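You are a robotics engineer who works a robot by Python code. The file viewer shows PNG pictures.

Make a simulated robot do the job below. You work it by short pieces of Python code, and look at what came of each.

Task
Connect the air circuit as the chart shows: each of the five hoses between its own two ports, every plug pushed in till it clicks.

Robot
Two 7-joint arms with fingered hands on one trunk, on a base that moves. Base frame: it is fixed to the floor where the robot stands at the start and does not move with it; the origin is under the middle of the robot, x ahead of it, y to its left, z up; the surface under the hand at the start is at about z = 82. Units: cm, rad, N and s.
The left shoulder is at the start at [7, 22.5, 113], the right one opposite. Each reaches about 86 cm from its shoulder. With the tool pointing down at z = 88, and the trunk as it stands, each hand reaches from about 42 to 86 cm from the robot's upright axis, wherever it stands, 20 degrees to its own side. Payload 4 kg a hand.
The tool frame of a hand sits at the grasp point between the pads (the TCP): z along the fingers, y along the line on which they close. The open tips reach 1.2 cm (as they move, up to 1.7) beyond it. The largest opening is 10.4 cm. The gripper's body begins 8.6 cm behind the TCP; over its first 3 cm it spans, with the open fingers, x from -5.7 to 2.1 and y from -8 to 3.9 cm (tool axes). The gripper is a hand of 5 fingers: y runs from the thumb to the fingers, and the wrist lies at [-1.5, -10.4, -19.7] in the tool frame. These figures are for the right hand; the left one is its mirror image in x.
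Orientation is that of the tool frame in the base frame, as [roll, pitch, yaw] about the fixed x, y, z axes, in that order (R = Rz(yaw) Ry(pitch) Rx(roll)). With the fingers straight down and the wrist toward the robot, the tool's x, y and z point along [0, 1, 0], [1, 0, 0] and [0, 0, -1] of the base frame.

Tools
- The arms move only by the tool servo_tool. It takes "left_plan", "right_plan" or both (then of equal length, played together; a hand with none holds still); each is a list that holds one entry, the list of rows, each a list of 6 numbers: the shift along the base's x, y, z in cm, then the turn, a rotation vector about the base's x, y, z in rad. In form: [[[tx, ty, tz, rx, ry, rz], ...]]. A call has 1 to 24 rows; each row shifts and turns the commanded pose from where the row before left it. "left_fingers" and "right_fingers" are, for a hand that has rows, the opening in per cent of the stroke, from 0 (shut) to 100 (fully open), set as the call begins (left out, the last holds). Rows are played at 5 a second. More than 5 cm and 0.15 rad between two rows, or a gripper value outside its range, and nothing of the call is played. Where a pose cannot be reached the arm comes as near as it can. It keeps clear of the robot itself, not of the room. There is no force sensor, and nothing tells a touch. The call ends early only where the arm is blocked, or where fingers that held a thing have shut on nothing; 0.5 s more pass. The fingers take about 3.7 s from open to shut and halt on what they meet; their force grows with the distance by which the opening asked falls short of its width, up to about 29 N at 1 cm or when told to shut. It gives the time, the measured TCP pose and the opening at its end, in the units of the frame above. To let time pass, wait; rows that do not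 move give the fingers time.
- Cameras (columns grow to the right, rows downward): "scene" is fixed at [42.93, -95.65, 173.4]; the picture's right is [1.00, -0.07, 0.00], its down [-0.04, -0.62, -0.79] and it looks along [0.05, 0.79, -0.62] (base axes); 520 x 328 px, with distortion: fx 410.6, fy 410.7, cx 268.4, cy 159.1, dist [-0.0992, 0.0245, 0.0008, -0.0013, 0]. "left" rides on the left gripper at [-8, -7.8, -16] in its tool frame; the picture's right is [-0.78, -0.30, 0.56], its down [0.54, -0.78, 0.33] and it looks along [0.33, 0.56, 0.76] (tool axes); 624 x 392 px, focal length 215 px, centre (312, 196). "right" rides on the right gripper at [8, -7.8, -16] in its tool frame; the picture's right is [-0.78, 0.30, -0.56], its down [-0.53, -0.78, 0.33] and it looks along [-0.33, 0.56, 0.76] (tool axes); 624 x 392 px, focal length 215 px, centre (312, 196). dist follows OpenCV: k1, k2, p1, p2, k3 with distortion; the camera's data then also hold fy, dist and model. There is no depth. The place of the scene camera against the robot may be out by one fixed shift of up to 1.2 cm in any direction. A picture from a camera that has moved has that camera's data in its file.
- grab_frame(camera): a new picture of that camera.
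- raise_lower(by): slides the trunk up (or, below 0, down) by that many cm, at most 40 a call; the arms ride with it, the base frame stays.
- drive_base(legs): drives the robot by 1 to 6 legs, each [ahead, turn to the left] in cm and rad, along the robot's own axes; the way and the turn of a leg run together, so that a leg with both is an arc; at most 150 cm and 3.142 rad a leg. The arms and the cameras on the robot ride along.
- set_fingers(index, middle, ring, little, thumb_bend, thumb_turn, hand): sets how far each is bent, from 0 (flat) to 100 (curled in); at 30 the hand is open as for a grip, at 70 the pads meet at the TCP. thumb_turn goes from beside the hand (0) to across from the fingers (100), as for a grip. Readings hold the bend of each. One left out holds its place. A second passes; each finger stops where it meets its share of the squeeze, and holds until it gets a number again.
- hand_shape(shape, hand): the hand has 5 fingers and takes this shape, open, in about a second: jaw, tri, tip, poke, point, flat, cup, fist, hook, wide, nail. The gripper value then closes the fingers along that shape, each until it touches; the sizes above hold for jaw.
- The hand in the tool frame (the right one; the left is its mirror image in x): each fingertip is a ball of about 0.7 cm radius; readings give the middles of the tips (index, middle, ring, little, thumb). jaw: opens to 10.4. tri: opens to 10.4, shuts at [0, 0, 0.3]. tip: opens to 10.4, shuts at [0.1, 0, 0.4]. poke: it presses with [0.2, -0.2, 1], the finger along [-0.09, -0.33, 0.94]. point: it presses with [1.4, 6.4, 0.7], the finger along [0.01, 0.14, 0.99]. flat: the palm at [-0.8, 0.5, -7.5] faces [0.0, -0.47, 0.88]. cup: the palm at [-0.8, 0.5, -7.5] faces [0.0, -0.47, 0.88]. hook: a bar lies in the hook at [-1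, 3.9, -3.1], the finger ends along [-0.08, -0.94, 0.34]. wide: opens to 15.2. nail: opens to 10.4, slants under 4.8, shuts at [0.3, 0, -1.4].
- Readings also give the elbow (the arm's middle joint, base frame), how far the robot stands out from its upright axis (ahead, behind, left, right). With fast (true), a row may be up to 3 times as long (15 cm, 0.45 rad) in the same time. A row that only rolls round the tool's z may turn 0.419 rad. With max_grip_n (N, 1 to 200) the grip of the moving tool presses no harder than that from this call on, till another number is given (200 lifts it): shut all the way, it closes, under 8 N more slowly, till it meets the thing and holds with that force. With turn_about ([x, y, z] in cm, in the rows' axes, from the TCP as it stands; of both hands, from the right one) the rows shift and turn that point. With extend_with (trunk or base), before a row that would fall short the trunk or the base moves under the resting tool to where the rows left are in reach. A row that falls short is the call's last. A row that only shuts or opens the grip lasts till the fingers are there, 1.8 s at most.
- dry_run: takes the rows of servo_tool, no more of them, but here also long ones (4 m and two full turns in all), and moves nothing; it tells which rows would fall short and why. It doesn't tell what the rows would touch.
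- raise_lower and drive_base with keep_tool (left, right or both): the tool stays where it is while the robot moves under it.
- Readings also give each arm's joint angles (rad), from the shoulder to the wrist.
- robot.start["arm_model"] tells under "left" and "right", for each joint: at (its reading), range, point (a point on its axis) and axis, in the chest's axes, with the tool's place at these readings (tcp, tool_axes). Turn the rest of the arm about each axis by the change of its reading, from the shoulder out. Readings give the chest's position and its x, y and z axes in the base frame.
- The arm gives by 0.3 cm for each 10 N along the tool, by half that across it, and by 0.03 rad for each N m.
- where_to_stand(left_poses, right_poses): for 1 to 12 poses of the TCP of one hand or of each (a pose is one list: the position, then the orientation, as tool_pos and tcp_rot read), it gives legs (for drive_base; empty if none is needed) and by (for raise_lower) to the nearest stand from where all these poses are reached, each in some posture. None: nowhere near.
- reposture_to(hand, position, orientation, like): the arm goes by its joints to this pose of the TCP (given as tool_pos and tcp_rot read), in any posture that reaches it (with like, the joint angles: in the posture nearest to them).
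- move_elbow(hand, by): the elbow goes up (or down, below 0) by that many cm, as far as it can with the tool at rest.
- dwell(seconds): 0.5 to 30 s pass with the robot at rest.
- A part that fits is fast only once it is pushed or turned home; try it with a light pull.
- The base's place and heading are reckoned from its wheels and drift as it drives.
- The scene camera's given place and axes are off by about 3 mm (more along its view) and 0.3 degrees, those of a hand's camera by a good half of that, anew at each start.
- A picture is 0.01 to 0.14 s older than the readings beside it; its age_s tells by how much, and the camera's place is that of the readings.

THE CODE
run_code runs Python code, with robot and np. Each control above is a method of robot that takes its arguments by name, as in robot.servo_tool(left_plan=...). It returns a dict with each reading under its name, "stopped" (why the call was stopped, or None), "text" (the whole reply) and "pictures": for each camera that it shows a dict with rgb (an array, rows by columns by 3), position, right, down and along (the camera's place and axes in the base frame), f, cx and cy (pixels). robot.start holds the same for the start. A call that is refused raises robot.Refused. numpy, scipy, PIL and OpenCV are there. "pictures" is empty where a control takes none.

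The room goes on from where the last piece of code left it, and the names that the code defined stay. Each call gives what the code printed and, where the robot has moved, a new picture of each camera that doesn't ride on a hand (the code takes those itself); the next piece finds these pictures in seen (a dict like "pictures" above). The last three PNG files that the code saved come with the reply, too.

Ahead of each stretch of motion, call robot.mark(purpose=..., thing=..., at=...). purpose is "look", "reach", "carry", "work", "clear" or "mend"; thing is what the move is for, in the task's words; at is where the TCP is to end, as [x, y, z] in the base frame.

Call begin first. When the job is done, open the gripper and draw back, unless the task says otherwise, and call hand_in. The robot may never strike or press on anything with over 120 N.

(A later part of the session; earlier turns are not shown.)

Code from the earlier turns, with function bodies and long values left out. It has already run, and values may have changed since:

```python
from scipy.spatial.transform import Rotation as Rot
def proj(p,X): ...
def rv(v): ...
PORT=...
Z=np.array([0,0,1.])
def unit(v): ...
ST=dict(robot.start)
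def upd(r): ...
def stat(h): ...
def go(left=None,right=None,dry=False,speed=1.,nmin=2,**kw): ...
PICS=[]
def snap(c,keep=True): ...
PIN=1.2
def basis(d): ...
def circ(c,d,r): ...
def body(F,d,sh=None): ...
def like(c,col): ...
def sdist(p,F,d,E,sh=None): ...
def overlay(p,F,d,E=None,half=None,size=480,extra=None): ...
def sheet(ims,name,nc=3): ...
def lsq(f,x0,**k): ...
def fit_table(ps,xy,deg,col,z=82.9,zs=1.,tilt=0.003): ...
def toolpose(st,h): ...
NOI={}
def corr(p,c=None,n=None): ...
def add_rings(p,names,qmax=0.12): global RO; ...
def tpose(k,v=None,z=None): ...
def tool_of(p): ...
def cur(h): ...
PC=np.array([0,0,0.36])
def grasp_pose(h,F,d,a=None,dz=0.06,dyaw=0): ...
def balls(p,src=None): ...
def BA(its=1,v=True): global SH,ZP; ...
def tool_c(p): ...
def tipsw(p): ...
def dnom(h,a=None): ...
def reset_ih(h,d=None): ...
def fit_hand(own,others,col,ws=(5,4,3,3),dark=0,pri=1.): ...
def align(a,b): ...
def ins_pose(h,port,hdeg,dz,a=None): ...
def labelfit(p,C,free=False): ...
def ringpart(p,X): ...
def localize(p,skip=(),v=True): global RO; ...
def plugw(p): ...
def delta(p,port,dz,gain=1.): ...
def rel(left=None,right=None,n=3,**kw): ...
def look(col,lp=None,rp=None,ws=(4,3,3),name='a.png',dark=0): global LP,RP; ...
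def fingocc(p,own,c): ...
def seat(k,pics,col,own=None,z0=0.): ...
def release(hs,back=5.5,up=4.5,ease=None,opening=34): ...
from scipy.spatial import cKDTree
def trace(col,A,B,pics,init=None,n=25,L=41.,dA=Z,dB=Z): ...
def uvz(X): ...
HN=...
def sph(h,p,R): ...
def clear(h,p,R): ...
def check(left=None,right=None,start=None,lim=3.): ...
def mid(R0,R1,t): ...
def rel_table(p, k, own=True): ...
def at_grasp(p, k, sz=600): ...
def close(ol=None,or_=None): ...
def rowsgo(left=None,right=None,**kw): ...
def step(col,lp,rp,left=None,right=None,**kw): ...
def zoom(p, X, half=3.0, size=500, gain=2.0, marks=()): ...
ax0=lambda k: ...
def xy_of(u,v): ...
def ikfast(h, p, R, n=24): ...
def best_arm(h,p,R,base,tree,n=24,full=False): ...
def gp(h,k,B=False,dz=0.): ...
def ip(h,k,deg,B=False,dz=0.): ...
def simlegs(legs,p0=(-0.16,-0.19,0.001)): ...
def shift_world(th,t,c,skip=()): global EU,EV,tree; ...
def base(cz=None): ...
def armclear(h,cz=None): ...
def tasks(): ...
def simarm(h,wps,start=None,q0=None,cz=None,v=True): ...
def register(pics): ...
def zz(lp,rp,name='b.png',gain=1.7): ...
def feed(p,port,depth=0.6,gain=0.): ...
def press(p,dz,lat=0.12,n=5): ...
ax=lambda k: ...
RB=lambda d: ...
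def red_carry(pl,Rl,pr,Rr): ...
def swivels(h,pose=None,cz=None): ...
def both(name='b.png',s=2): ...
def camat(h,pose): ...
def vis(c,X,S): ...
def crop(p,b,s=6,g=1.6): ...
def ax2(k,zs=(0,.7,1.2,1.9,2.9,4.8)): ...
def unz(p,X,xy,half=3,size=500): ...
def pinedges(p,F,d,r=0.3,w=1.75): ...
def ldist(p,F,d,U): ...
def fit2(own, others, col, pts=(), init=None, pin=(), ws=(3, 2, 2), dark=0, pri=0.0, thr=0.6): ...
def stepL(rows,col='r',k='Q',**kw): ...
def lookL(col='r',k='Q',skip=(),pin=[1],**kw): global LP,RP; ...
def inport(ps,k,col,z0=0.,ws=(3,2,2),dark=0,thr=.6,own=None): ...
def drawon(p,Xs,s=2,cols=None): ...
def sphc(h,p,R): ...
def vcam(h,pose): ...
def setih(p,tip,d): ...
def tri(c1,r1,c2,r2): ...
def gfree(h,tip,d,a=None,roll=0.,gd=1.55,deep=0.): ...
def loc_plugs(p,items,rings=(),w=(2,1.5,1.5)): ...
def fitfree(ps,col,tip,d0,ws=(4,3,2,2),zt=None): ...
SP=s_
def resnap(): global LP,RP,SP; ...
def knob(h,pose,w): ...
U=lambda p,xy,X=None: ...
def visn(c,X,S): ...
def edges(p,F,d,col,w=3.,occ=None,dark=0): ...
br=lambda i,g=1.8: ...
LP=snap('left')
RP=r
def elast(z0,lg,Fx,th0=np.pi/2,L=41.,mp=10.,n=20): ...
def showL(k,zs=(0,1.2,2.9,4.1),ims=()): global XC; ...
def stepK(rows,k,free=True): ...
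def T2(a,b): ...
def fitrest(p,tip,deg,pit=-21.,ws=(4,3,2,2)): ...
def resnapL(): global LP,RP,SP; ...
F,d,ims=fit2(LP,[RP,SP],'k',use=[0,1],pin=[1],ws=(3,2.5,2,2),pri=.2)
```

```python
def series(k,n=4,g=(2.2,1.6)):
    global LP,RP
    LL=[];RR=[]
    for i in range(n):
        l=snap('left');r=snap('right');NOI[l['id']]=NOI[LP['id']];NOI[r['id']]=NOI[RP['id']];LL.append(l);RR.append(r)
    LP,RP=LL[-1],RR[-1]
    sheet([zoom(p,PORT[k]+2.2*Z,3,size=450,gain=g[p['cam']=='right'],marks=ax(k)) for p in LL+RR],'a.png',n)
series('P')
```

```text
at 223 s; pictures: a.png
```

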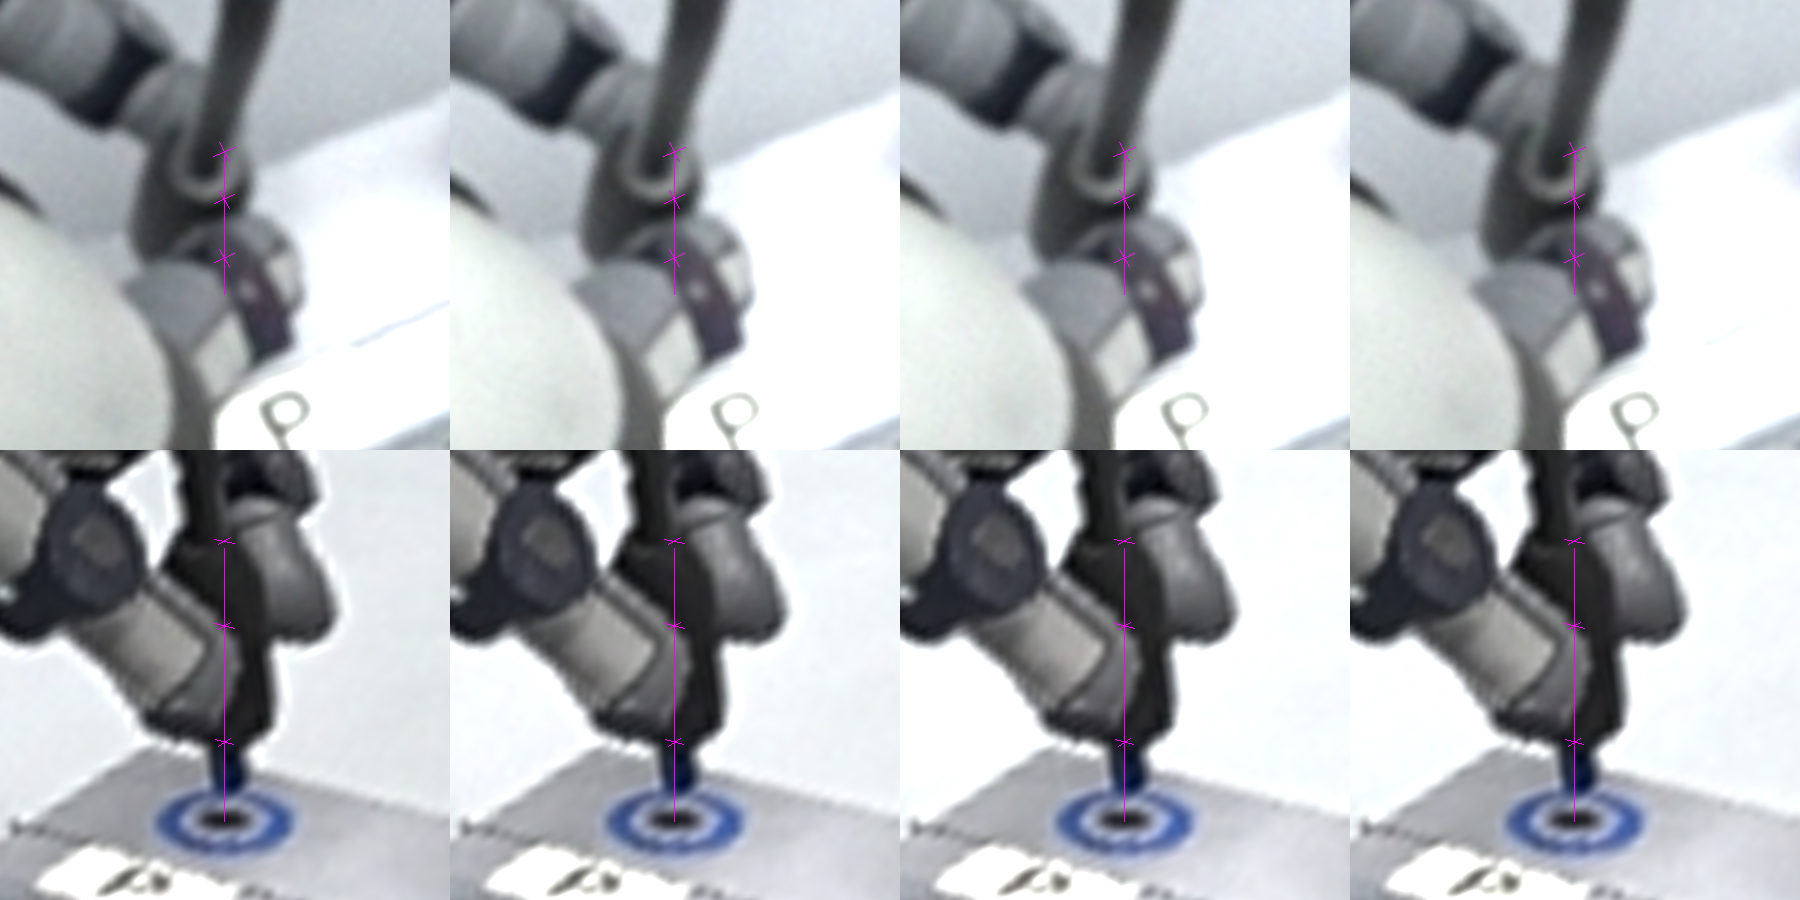

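```python
def watch(k,n=2,dt=0.5):
    global LP,RP
    LL=[LP];RR=[RP]
    for i in range(n):
        upd(robot.dwell(seconds=dt));stat('left');print(ST['left_bend']);resnapL();LL.append(LP);RR.append(RP)
        fit2(LP,[RP,SP],'k',use=[0,1],pin=[1],ws=(5,4,3,2.5,2,2),pri=.2)
    sheet([zoom(p,PORT[k]+2.2*Z,3,size=500,gain=(2.2,1.6)[p['cam']=='right'],marks=ax(k)) for p in LL+RR],'a.png',n+1)
watch('P')
```

```text
left t 223.9 p [43.88 43.8  90.35] q [ 0.88  0.65 -1.94  1.98 -0.43 -0.84  2.55] el [ 17.  79. 117.] w 0.73 idx [-0.3   0.89  0.49] th [ 0.13 -1.18  0.16] chest [7.8, 30.08, 134.49]
[68.0, 100.0, 100.0, 100.0, 65.0, 100.0]
224 left shift [-0.14 -0.1  -0.05] [ 0.39 -0.16  0.52] Q:lab:0.11 S:lab:0.04 X:lab:0.03 A:lab:0.01
left d [0.01, 0.009, -1.0] | tool F [ 1.19 -0.17  1.22] tip [ 2.01 -0.2   2.09] a 46.5 side -1.3 sd tip [0.07 0.05 0.03] [(25, -0.3, 0.17), (36, -0.12, 0.21)] {1: (2, np.float64(0.11))}
   >> P tip off [0.24 0.21 0.09] face off [0.23 0.2  1.29] lean 0.8
left t 225.2 p [43.88 43.79 90.35] q [ 0.88  0.65 -1.94  1.98 -0.43 -0.84  2.55] el [ 17.  79. 117.] w 0.87 idx [-0.14  0.8   0.38] th [-0.23 -1.5   0.24] chest [7.8, 30.08, 134.49]
[69.0, 100.0, 100.0, 100.0, 65.0, 100.0]
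227 left shift [-0.14 -0.09 -0.05] [ 0.41 -0.2   0.42] Q:lab:0.08 S:lab:0.01 X:lab:0.04 A:lab:0.02 B:lab:0.01
left d [0.008, -0.026, -1.0] | tool F [ 1.17 -0.44  1.21] tip [ 1.97 -0.49  2.11] a 48.3 side -2.2 sd tip [0.09 0.06 0.03] [(28, -0.3, 0.16), (34, -0.17, 0.13)] {1: (1, np.float64(-0.69))}
   >> P tip off [-0.    0.05  0.1 ] face off [-0.01  0.08  1.3 ] lean 1.5
at 226 s; pictures: scene, a.png
```

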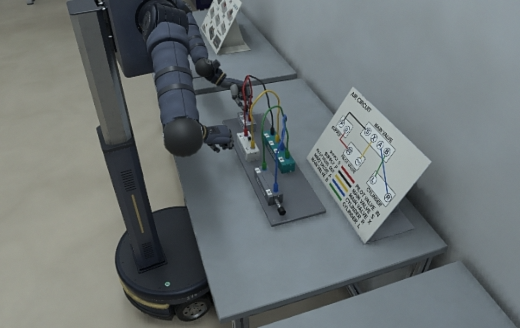

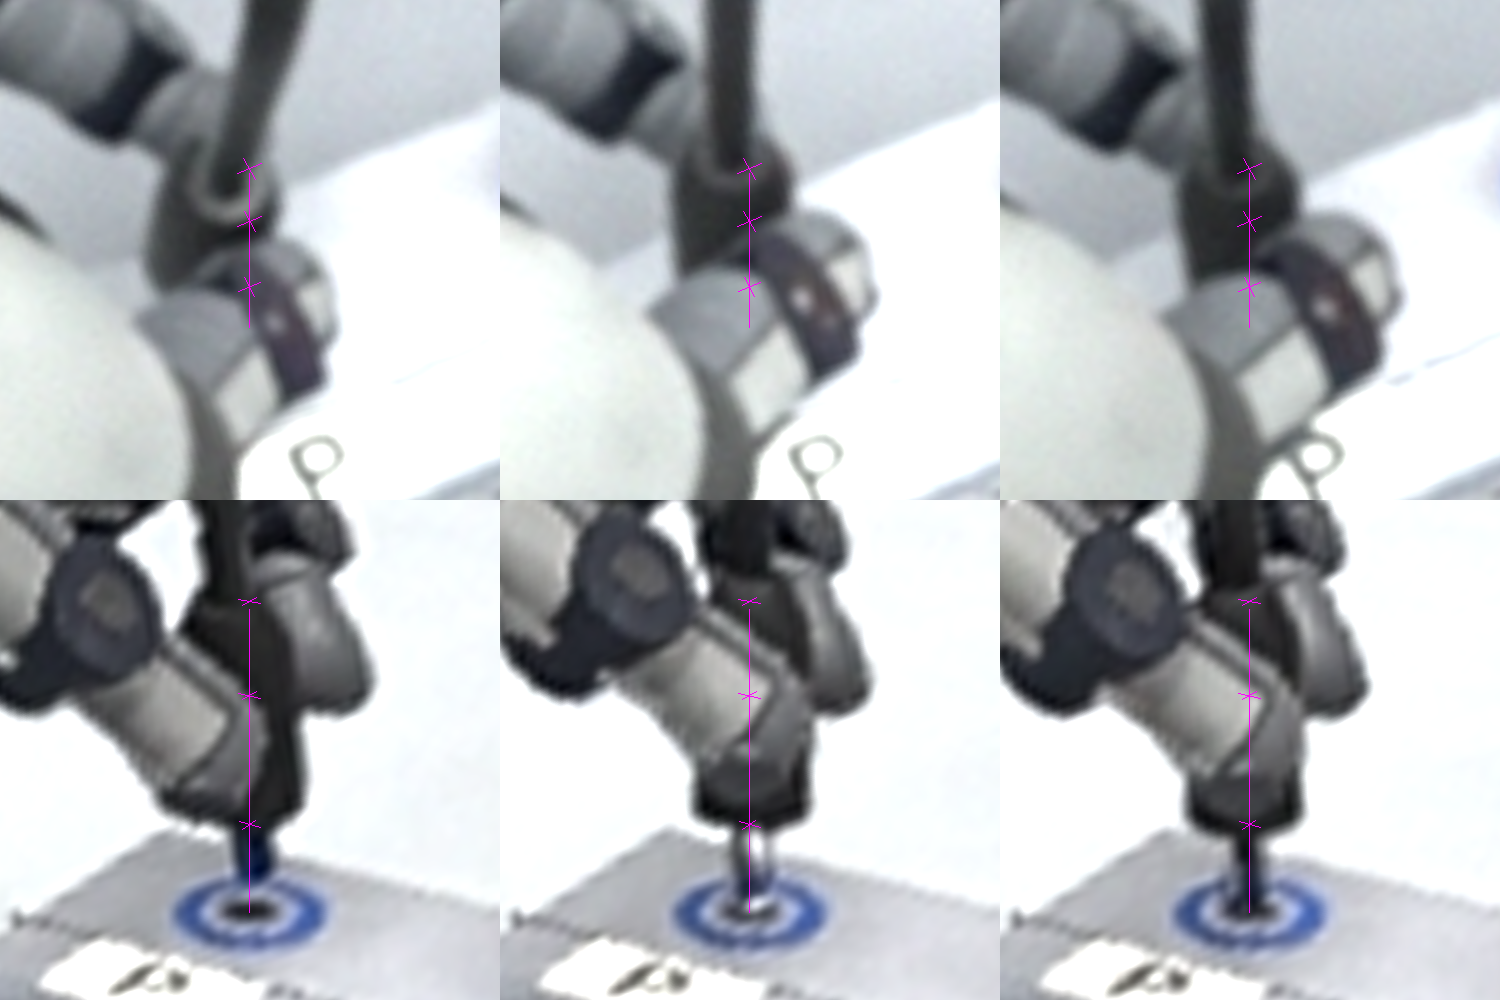

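```python
def quick():
    global LP,RP
    l=snap('left');r=snap('right');NOI[l['id']]=NOI[LP['id']];NOI[r['id']]=NOI[RP['id']];LP,RP=l,r
    F,d,ims=fit2(LP,[RP],'k',pin=[1],ws=(4,2.5,2),pri=.2);return F+PIN*d-PORT['P'],d,ims
e,d,ims=quick()
if np.hypot(*e[:2])<.16 and d[2]<-.995:
    robot.mark(purpose='work',thing='black plug, push into supply P',at=[float(x) for x in cur('left')[0]-1.3*Z])
    dz=e[2]+.45
    stepK([np.array([-e[0],-e[1],-.2*dz]),np.array([-.02,.02,-.4*dz]),np.array([-.02,.02,-.4*dz])],'P')
else: showL('P',ims=ims)
```

```text
left d [0.005, -0.025, -1.0] | tool F [ 1.18 -0.43  1.21] tip [ 1.98 -0.48  2.1 ] a 48.1 side -2.3 sd tip [0.09 0.07 0.03] [(26, -0.31, 0.14), (36, -0.16, 0.13)] {1: (1, np.float64(-0.56))}
   >> P tip off [-0.    0.06  0.1 ] face off [-0.01  0.09  1.3 ] lean 1.4
left t 226.8 p [43.63 43.77 89.86] q [ 0.88  0.64 -1.95  1.97 -0.44 -0.83  2.57] el [ 17.  78. 116.] w 0.88 idx [-0.17  0.76  0.43] th [-0.23 -1.38  0.27] chest [7.75, 30.06, 134.48]
232 left shift [ 0.02 -0.07 -0.03] [0.07 0.3  0.31] Q:lab:0.05 S:lab:0.02 X:lab:0.00 A:lab:0.06
cmd [-0.04 -0.02 -0.55] moved [-0.07 -0.01 -0.48]
rigid face [-0.07  0.08  0.82]
left d [-0.009, -0.046, -0.999] | tool F [ 0.99 -0.28  1.39] tip [ 1.78 -0.35  2.3 ] a 48.9 side -3.5 sd tip [0.51 0.4  1.  ] [(3, -0.09, 0.37), (1, -0.17, 0.0)] {}
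   >> P tip off [ 0.17 -0.15 -0.38] face off [ 0.18 -0.1   0.82] lean 2.7
at 227 s; pictures: scene, a.png
```

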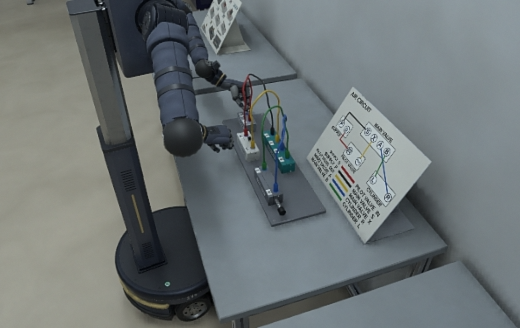

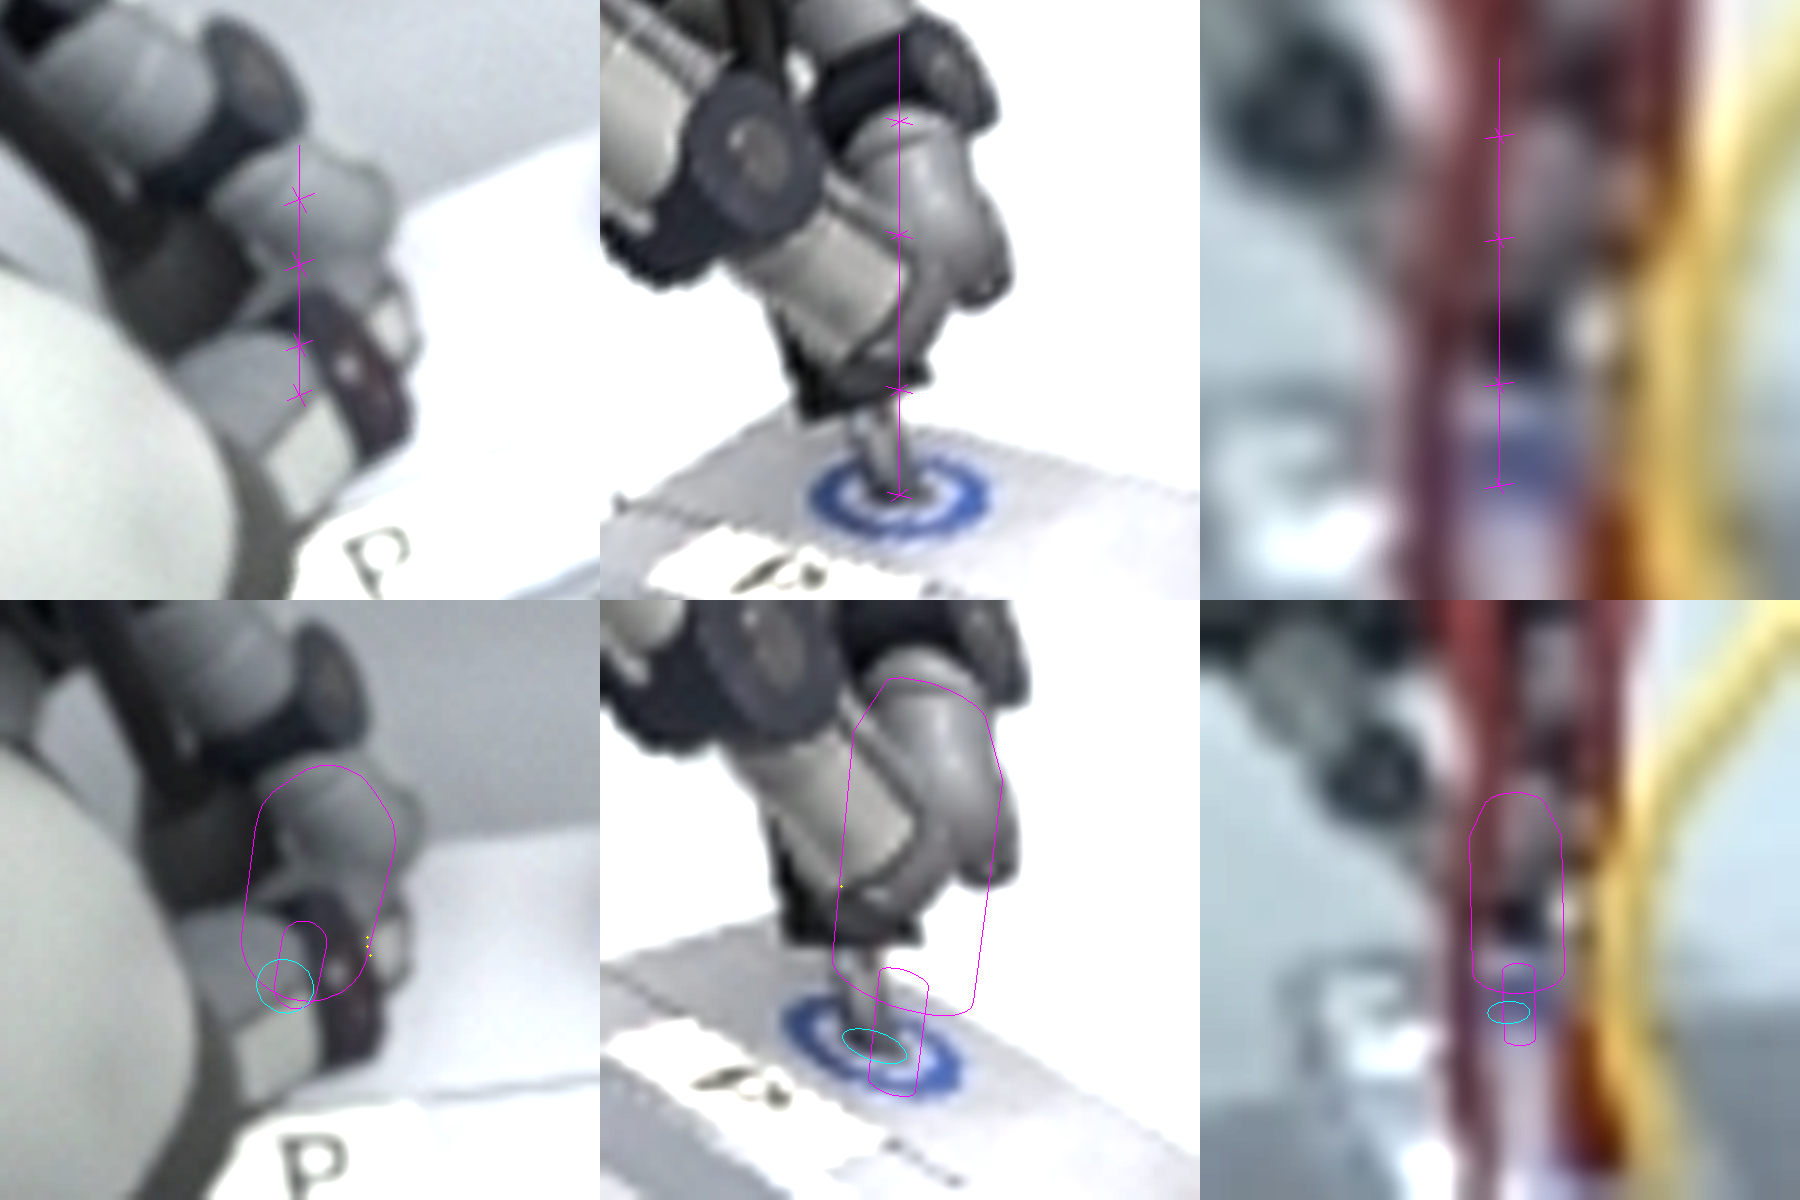

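```python
series('P',3);SP=snap('scene');NOI[SP['id']]=NOI[PICS[212]['id']];both()
```

```text
at 228 s; pictures: a.png, b.png
```

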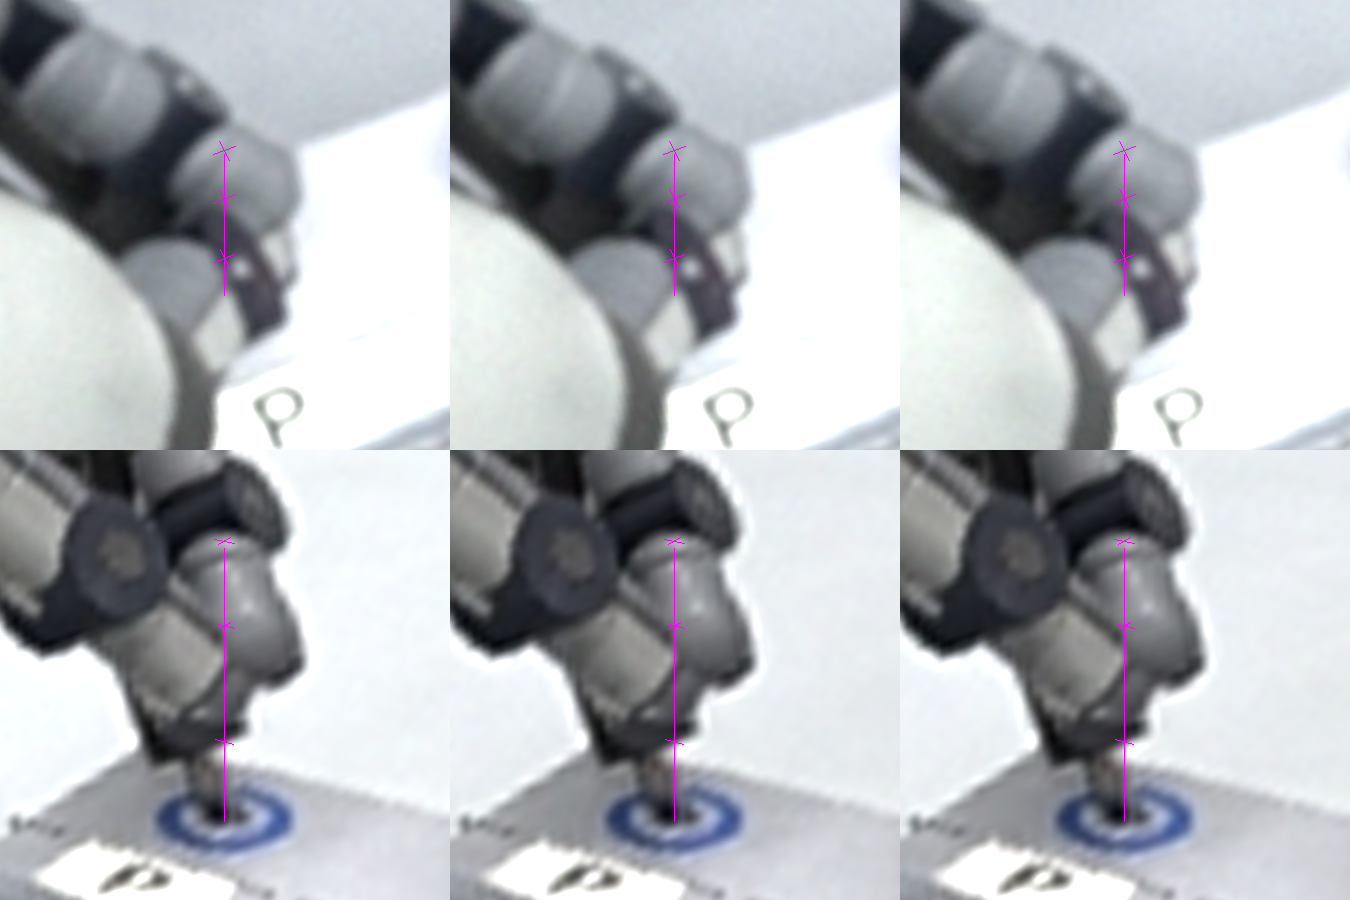

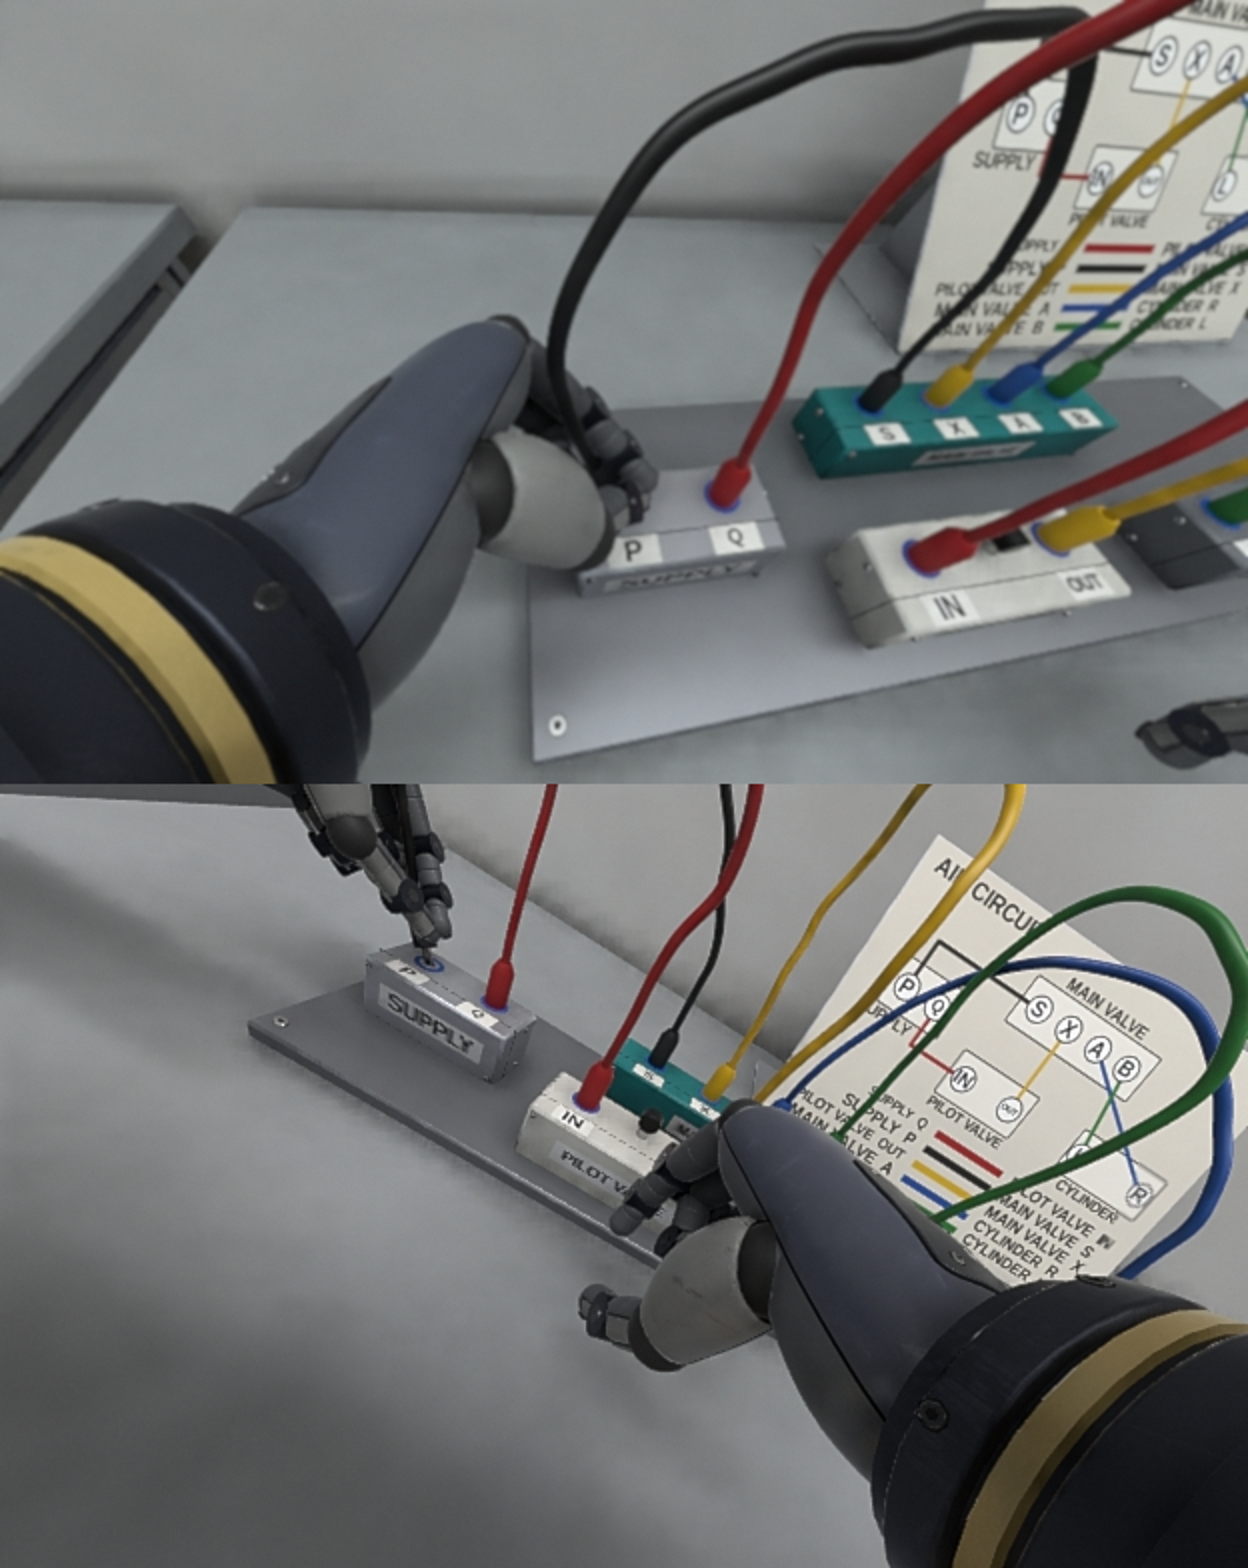

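```python
XC=PORT['P']+2.2*Z+[0,.8,0]
sheet([zoom(p,XC,3,size=600,gain=g,marks=ax('P')) for p,g in zip((LP,RP,PICS[232]),(3.2,2.0,3.2))],'a.png',3)
Xk=trace('k',PORT['S']+3*Z,PORT['P']+[0,1.8,3.7],[LP,SP],L=41.,dB=unit(np.array([0,.45,.9])))
```

```text
k len 40.9 res 0.07 [[52.8, 29.0, 90.3], [52.6, 29.1, 93.7], [51.9, 29.4, 97.0], [51.0, 30.5, 100.1], [50.2, 32.4, 102.8], [49.1, 34.9, 104.8], [47.5, 37.7, 105.6], [46.2, 40.8, 105.0], [45.5, 43.7, 103.4], [44.9, 45.7, 100.7], [44.2, 46.7, 97.5], [43.6, 46.4, 94.2], [43.4, 45.3, 91.0]]
at 228 s; pictures: a.png
```

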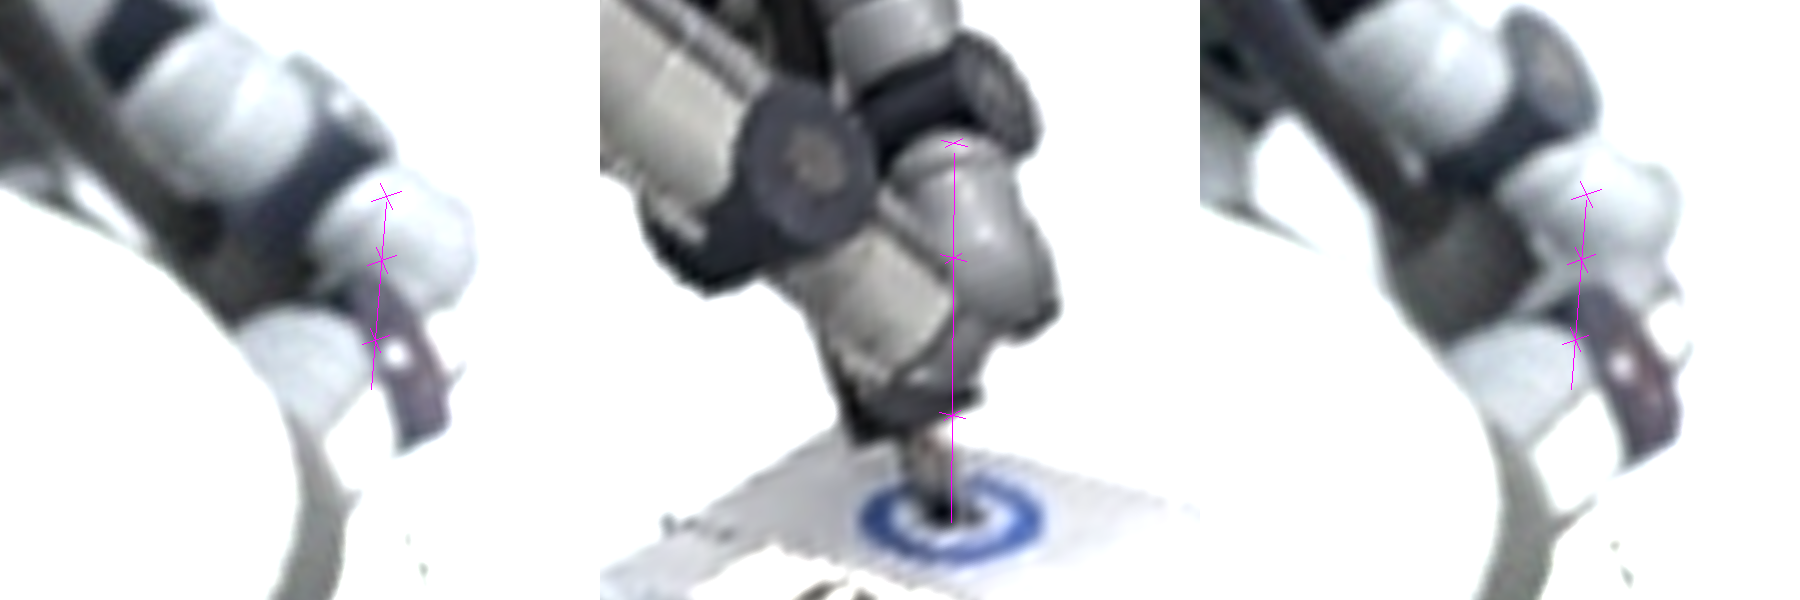

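```python
def fitlean(pts,lines=(),x0=(0,.05,-.12,0,-.45)):
    par=lambda x:(PORT['P']+x[:3],unit(np.array([x[3],x[4],-1.])))
    def f(x):
        T,d=par(x);F=T-PIN*d
        return np.r_[np.concatenate([(proj(corr(p),F+s*d)[0]-uv)/sg for p,s,uv,sg in pts]+[ldist(corr(p),F,d,np.array([uv]))/sg for p,uv,sg in lines]),(T-.3*d-PORT['P'])[:2]/.1,(x[2]+.12)/.15]
    s=lsq(f,np.array(x0,float));T,d=par(s.x);print('tip off',T-PORT['P'],'d',d,'lean %.1f toward %.0f'%(np.degrees(np.arccos(-d[2])),np.degrees(np.arctan2(-d[1],-d[0]))),s.fun.round(1));return T,d
T,d=fitlean([(LP,-2.9,U(LP,[195,228]),.8),(RP,0,U(RP,[317.5,423]),.4)],[(RP,U(RP,[322,440]),.4),(RP,U(RP,[337,500]),.4)])
t,R=tool_c(LP);F=T-PIN*d;print('in tool: F',R.T@(F-t),'mid',R.T@(F-1.55*d-t),'rear',R.T@(F-2.9*d-t),'d',R.T@d)
sheet([br(overlay(corr(p),F,d,None,size=600),g) for p,g in [(LP,2.6),(RP,1.8),(SP,1.5)]],'a.png',3)
print(ST['left_fingertips'])
```

```text
tip off [-0.09 -0.06 -0.12] d [-0.05 -0.45 -0.89] lean 26.9 toward 84 [-0.   0.1  0.1  0.1 -0.1 -0.3 -0.8  0.7  0. ]
in tool: F [ 1.58 -0.2   0.9 ] mid [ 1.08  0.2  -0.51] rear [ 0.64  0.55 -1.74] d [ 0.32 -0.26  0.91]
[[-0.17, 0.76, 0.43], [0.84, -0.18, -5.92], [2.59, -0.45, -6.59], [3.66, -0.55, -7.05], [-0.23, -1.38, 0.27]]
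at 228 s; pictures: a.png
```

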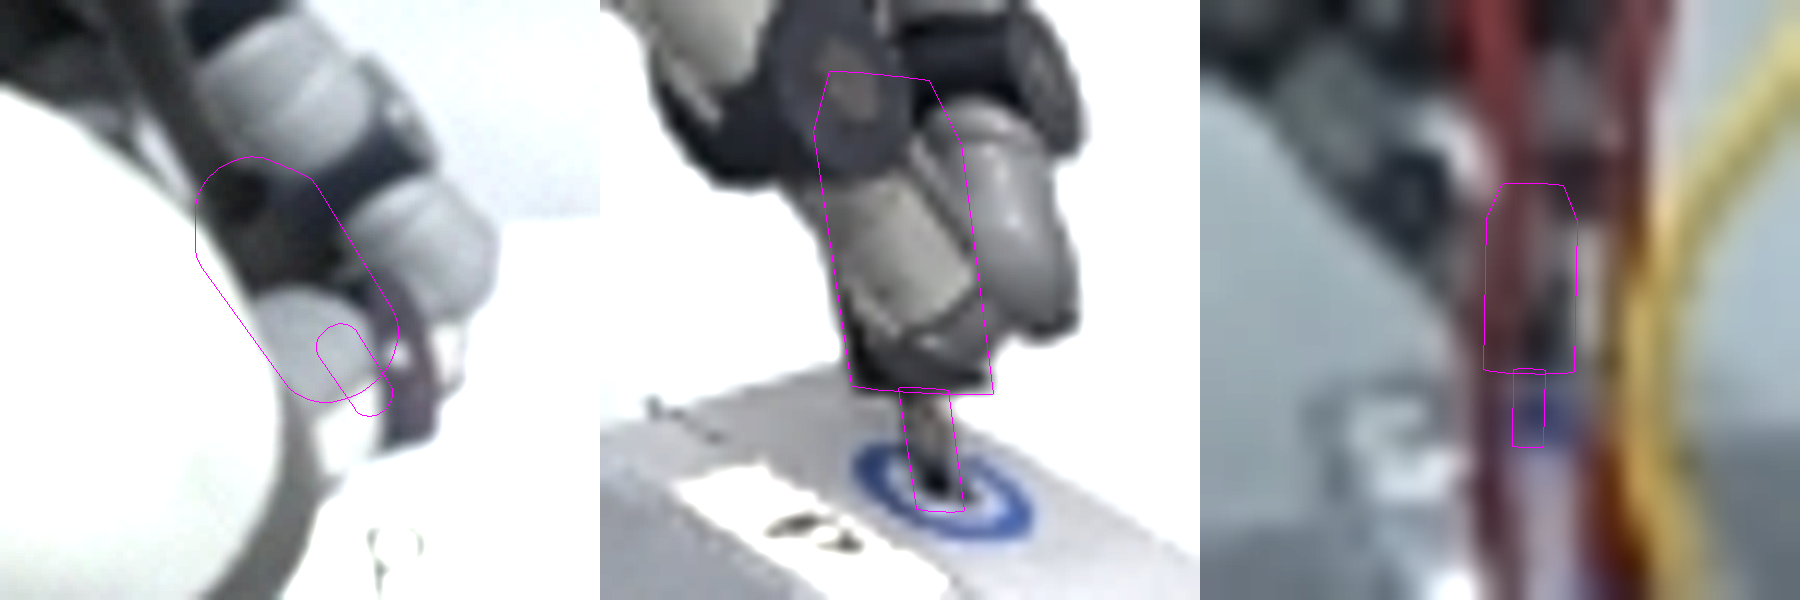

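```python
robot.mark(purpose='mend',thing='black plug leaning in supply P: grip it afresh',at=[float(x) for x in T-2.75*d])
rowsgo([np.zeros(3)]*3,None,left_fingers=27);resnapL()
XC=PORT['P']+2.2*Z+[0,.8,0]
sheet([zoom(p,XC,3,size=600,gain=g,marks=ax('P')) for p,g in zip((LP,RP,SP),(2.6,1.8,1.6))],'a.png',3)
```

```text
left t 229.4 p [43.76 43.84 89.98] q [ 0.88  0.64 -1.95  1.97 -0.44 -0.83  2.57] el [ 17.  78. 116.] w 2.9 idx [-0.05  2.09  0.39] th [-0.03 -2.16  0.24] chest [7.81, 30.09, 134.47]
242 left shift [-0.08 -0.1  -0.16] [0.69 0.44 0.02] Q:lab:0.13 S:lab:0.13
at 229 s; pictures: scene, a.png
```

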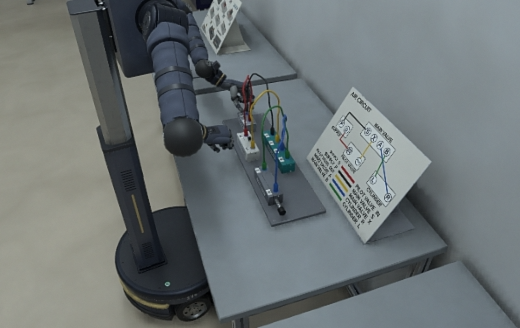

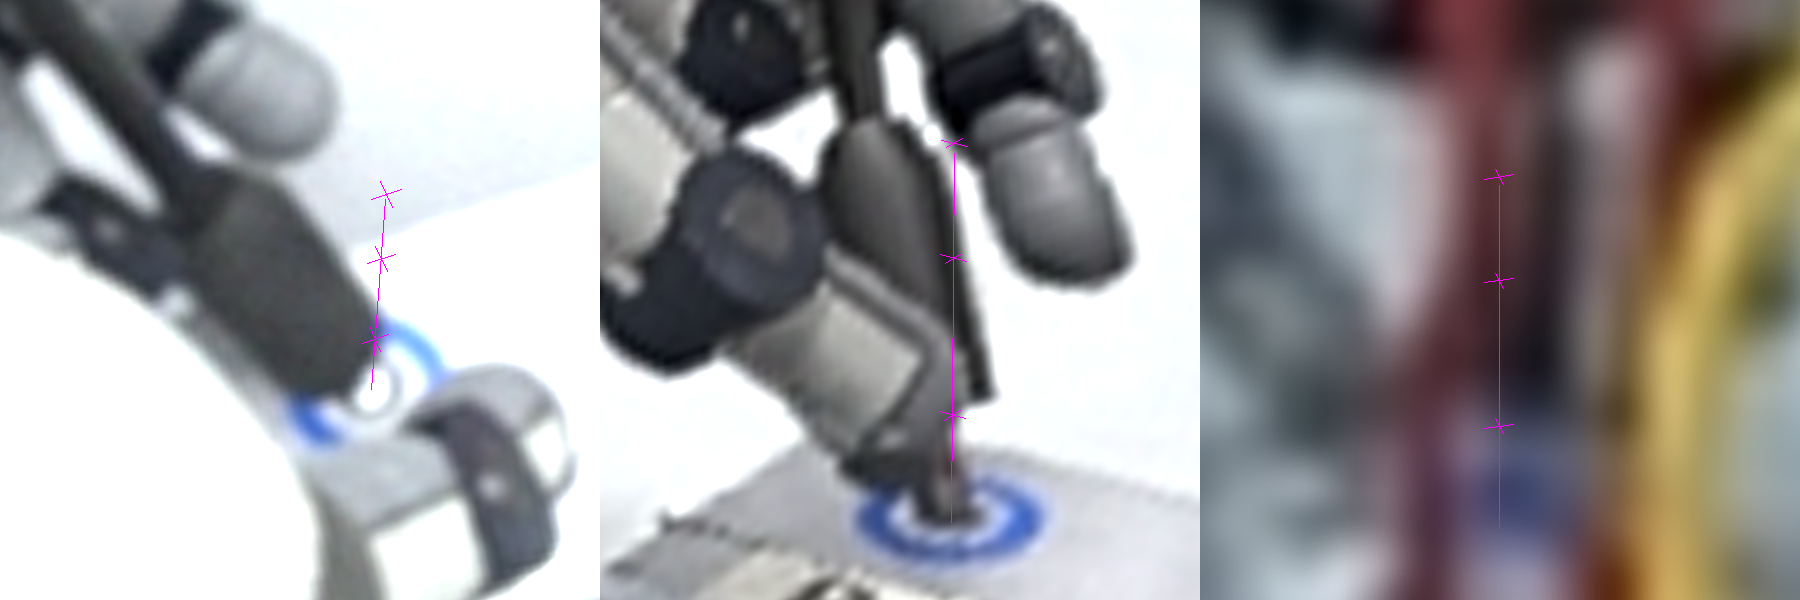

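```python
resnapL()
F,d,ims=fit2(LP,[RP],'k',init=(T-PIN*unit(np.array([-.12,-.42,-.9])),unit(np.array([-.12,-.42,-.9]))),ws=(5,4,3,2,2))
T=F+PIN*d;sheet([br(i,2.) for i in ims],'a.png',2)
t,R=tool_c(LP)
def regrip(T,d,R,a,gd=1.6,n_off=0.05):
    dt=np.array([np.cos(a),0,np.sin(a)]);R2=align(R@dt,d)@R;n=np.array([-np.sin(a),0,np.cos(a)])
    return T-(PIN+gd)*d-R2@(PC+[0,-.12,0]+n_off*n),R2
for a in (50,56,62):
    G=regrip(T,d,R,np.radians(a));print(a,G[0]-t,np.degrees(Rot.from_matrix(G[1]@R.T).as_rotvec()).round(0));check([G],None,lim=4);simarm('left',[G])
    c,r=sph('left',*G);dd=cKDTree(Xk).query(c)[0]-r-.3;print('   hose k',dd.min().round(1),HN[dd.argmin()])
```

```text
245 left shift [-0.07 -0.11 -0.18] [ 0.7   0.57 -0.  ] Q:lab:0.13 S:lab:0.07 X:lab:0.05
left d [-0.083, -0.4, -0.913] | tool F [ 1.29 -0.09  0.93] tip [ 1.75 -0.42  1.99] a 66.8 side -15.7 sd tip [0.08 0.05 0.06] [(47, -0.16, 0.22), (36, -0.13, 0.29)] {}
   >> P tip off [ 0.04  0.05 -0.16] face off [0.14 0.53 0.93] lean 24.1
50 [-0.01  1.29  0.02] [-21.   8.  -1.]
clear: left box 1.3 itip @1.00; left hose r 4.0 ttip @0.00
left arm-hose 21.2 @0.00 el [ 17.  78. 117.] | end el [ 13.  80. 116.] q [ 0.77  0.76 -1.75  1.83 -0.5  -0.32  2.86] | min elbow z 116 margin 0.14 err 0.000
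   hose k 1.4 ttip
56 [0.01 1.27 0.05] [-16.  10.  -3.]
clear: left box 1.3 itip @1.00; left hose r 4.0 ttip @0.00
left arm-hose 21.2 @0.00 el [ 17.  78. 117.] | end el [ 16.  80. 118.] q [ 0.92  0.73 -1.9   1.87 -0.33 -0.4   2.74] | min elbow z 117 margin 0.26 err 0.000
   hose k 1.4 ttip
62 [0.03 1.25 0.08] [-10.  12.  -4.]
clear: left box 1.3 itip @1.00; left hose r 4.0 ttip @0.00
left arm-hose 21.2 @0.00 el [ 17.  78. 117.] | end el [ 18.  80. 120.] q [ 1.04  0.7  -2.    1.9  -0.16 -0.47  2.61] | min elbow z 117 margin 0.39 err 0.000
   hose k 1.4 ttip
at 229 s; pictures: a.png
```

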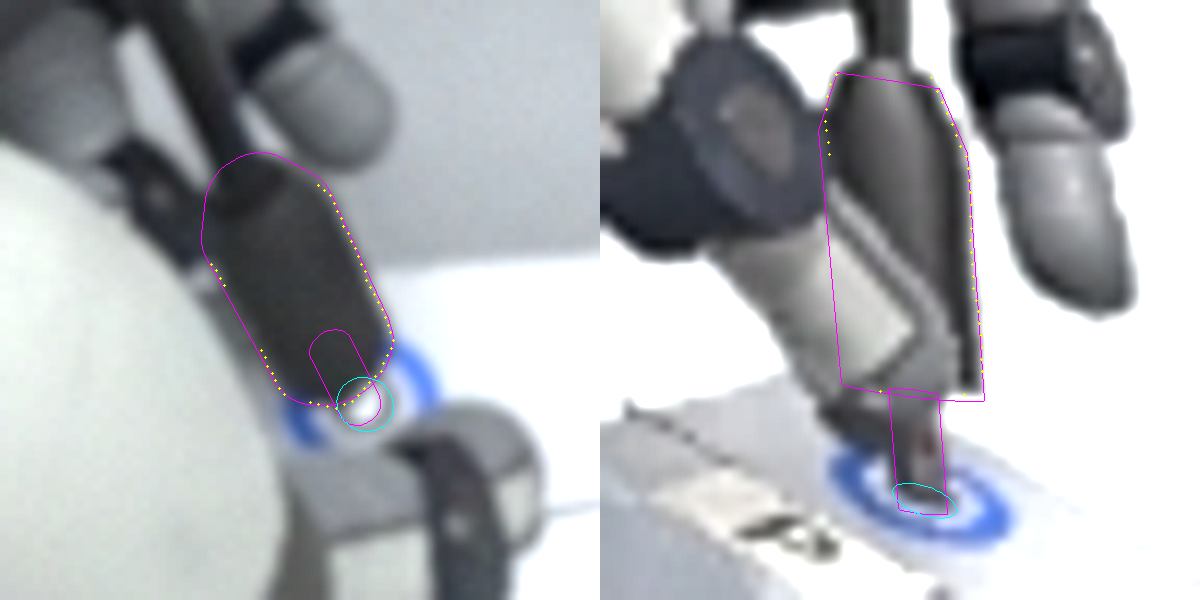

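```python
AG=np.radians(54);G=regrip(T,d,rv([0,0,np.radians(-6)])@R,AG);p_,R_=cur('left');G=(G[0]-(t-p_),G[1]@R.T@R_)
simarm('left',[G]);go([G],None,nmin=6);resnapL()
F,d,ims=fit2(LP,[RP],'k',init=(F,d),ws=(4,3,2,2));T=F+PIN*d;t,R=tool_c(LP)
def gripoff(F,d):
    t,R=tool_c(LP);Ft=R.T@(F-t)-PC;dt=R.T@d;n=unit(np.array([-dt[2],0,dt[0]]));gd=Ft@dt;m=Ft-gd*dt;print('gd %.2f n_off %.2f y %.2f'%(gd,m@n,m[1]));return gd,m@n,m[1],R@n
gripoff(F,d)
sheet([br(overlay(corr(p),F,d,None,extra=[circ(q,unit(q-p['position']),.7) for q in tipsw(LP)]+[np.array(tipsw(LP))],size=700),2.) for p in (LP,RP)],'a.png',2)
```

```text
left arm-hose 21.2 @0.00 el [ 17.  78. 117.] | end el [ 14.  80. 118.] q [ 0.87  0.75 -1.82  1.81 -0.47 -0.24  2.79] | min elbow z 117 margin 0.21 err 0.000
left err [-0.15 -0.04 -0.11] [-0.003, 0.002, 0.001]
left t 231.0 p [43.64 45.08 89.9 ] q [ 0.79  0.76 -1.74  1.81 -0.31 -0.23  2.58] el [ 14.  80. 116.] w 2.89 idx [-0.05  2.09  0.39] th [-0.03 -2.16  0.24] chest [7.78, 30.04, 134.4]
248 left shift [0.02 0.01 0.  ] [-0.11  0.03  0.02] Q:lab:0.01
left d [-0.083, -0.409, -0.909] | tool F [ 0.89 -0.08  1.76] tip [ 1.59 -0.08  2.73] a 54.3 side -0.1 sd tip [0.05 0.03 0.03] [(51, -0.23, 0.2), (48, -0.09, 0.18)] {}
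   >> P tip off [ 0.04  0.03 -0.11] face off [0.14 0.53 0.98] lean 24.6
gd 1.65 n_off 0.10 y -0.08
at 231 s; pictures: scene, a.png
```

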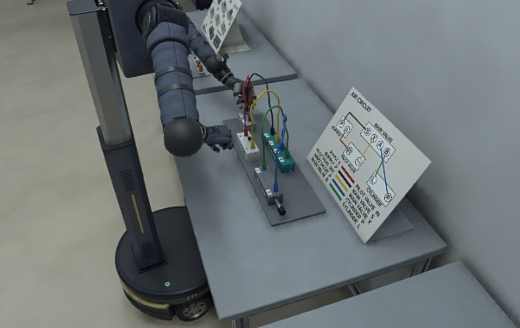

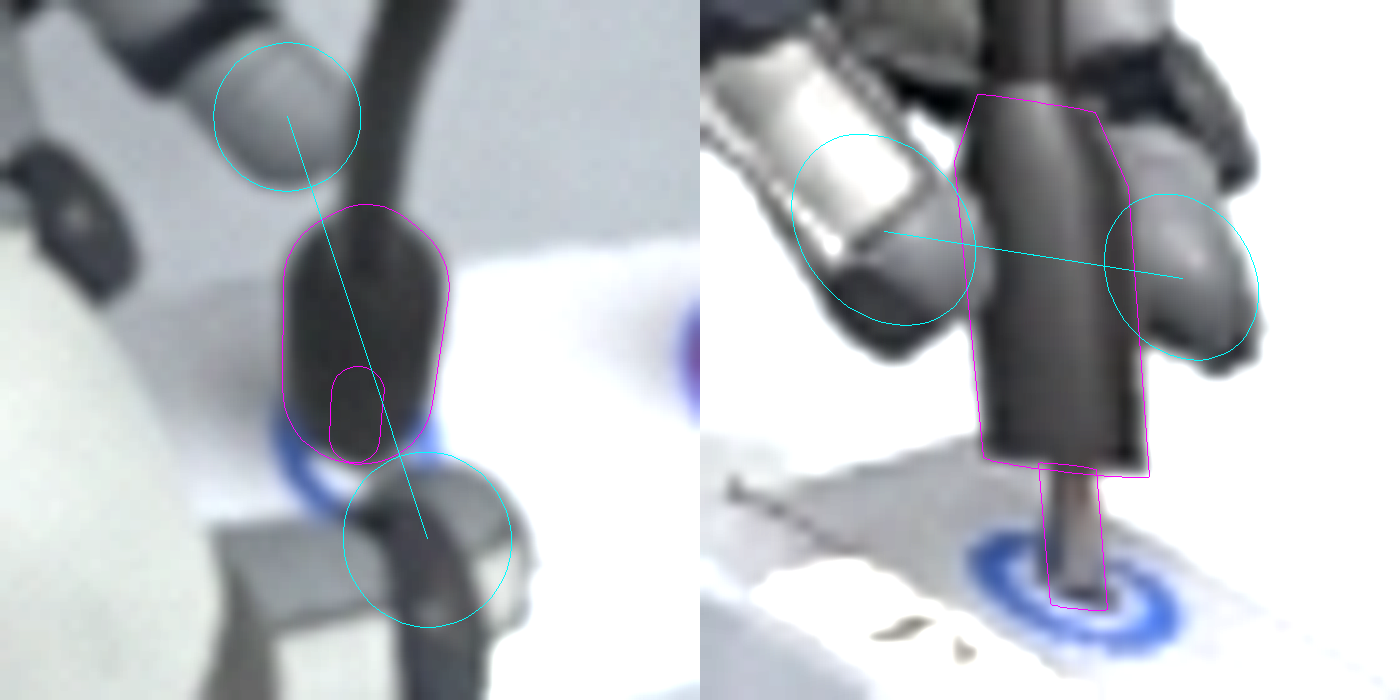

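```python
close(0.06*d,None);resnapL()
F,d,ims=fit2(LP,[RP],'k',init=(F,d),pin=[1],ws=(4,3,2,2));T=F+PIN*d;gripoff(F,d);showL('P',ims=ims)
```

```text
left t 233.3 p [43.65 45.05 89.87] q [ 0.79  0.76 -1.74  1.81 -0.31 -0.23  2.58] el [ 14.  80. 116.] w 0.76 idx [-0.06  0.94  0.39] th [ 0.   -1.21  0.26] chest [7.79, 30.04, 134.4]
251 left shift [ 0.01  0.01 -0.  ] [-0.07  0.04  0.01] Q:lab:0.01
left d [-0.118, -0.418, -0.901] | tool F [ 0.84 -0.13  1.68] tip [ 1.53 -0.18  2.66] a 54.4 side -2.2 sd tip [0.07 0.05 0.03] [(27, -0.26, 0.19), (44, -0.09, 0.21)] {}
   >> P tip off [-0.04  0.03 -0.05] face off [0.1  0.53 1.03] lean 25.8
gd 1.57 n_off 0.09 y -0.07
at 233 s; pictures: scene, a.png
```

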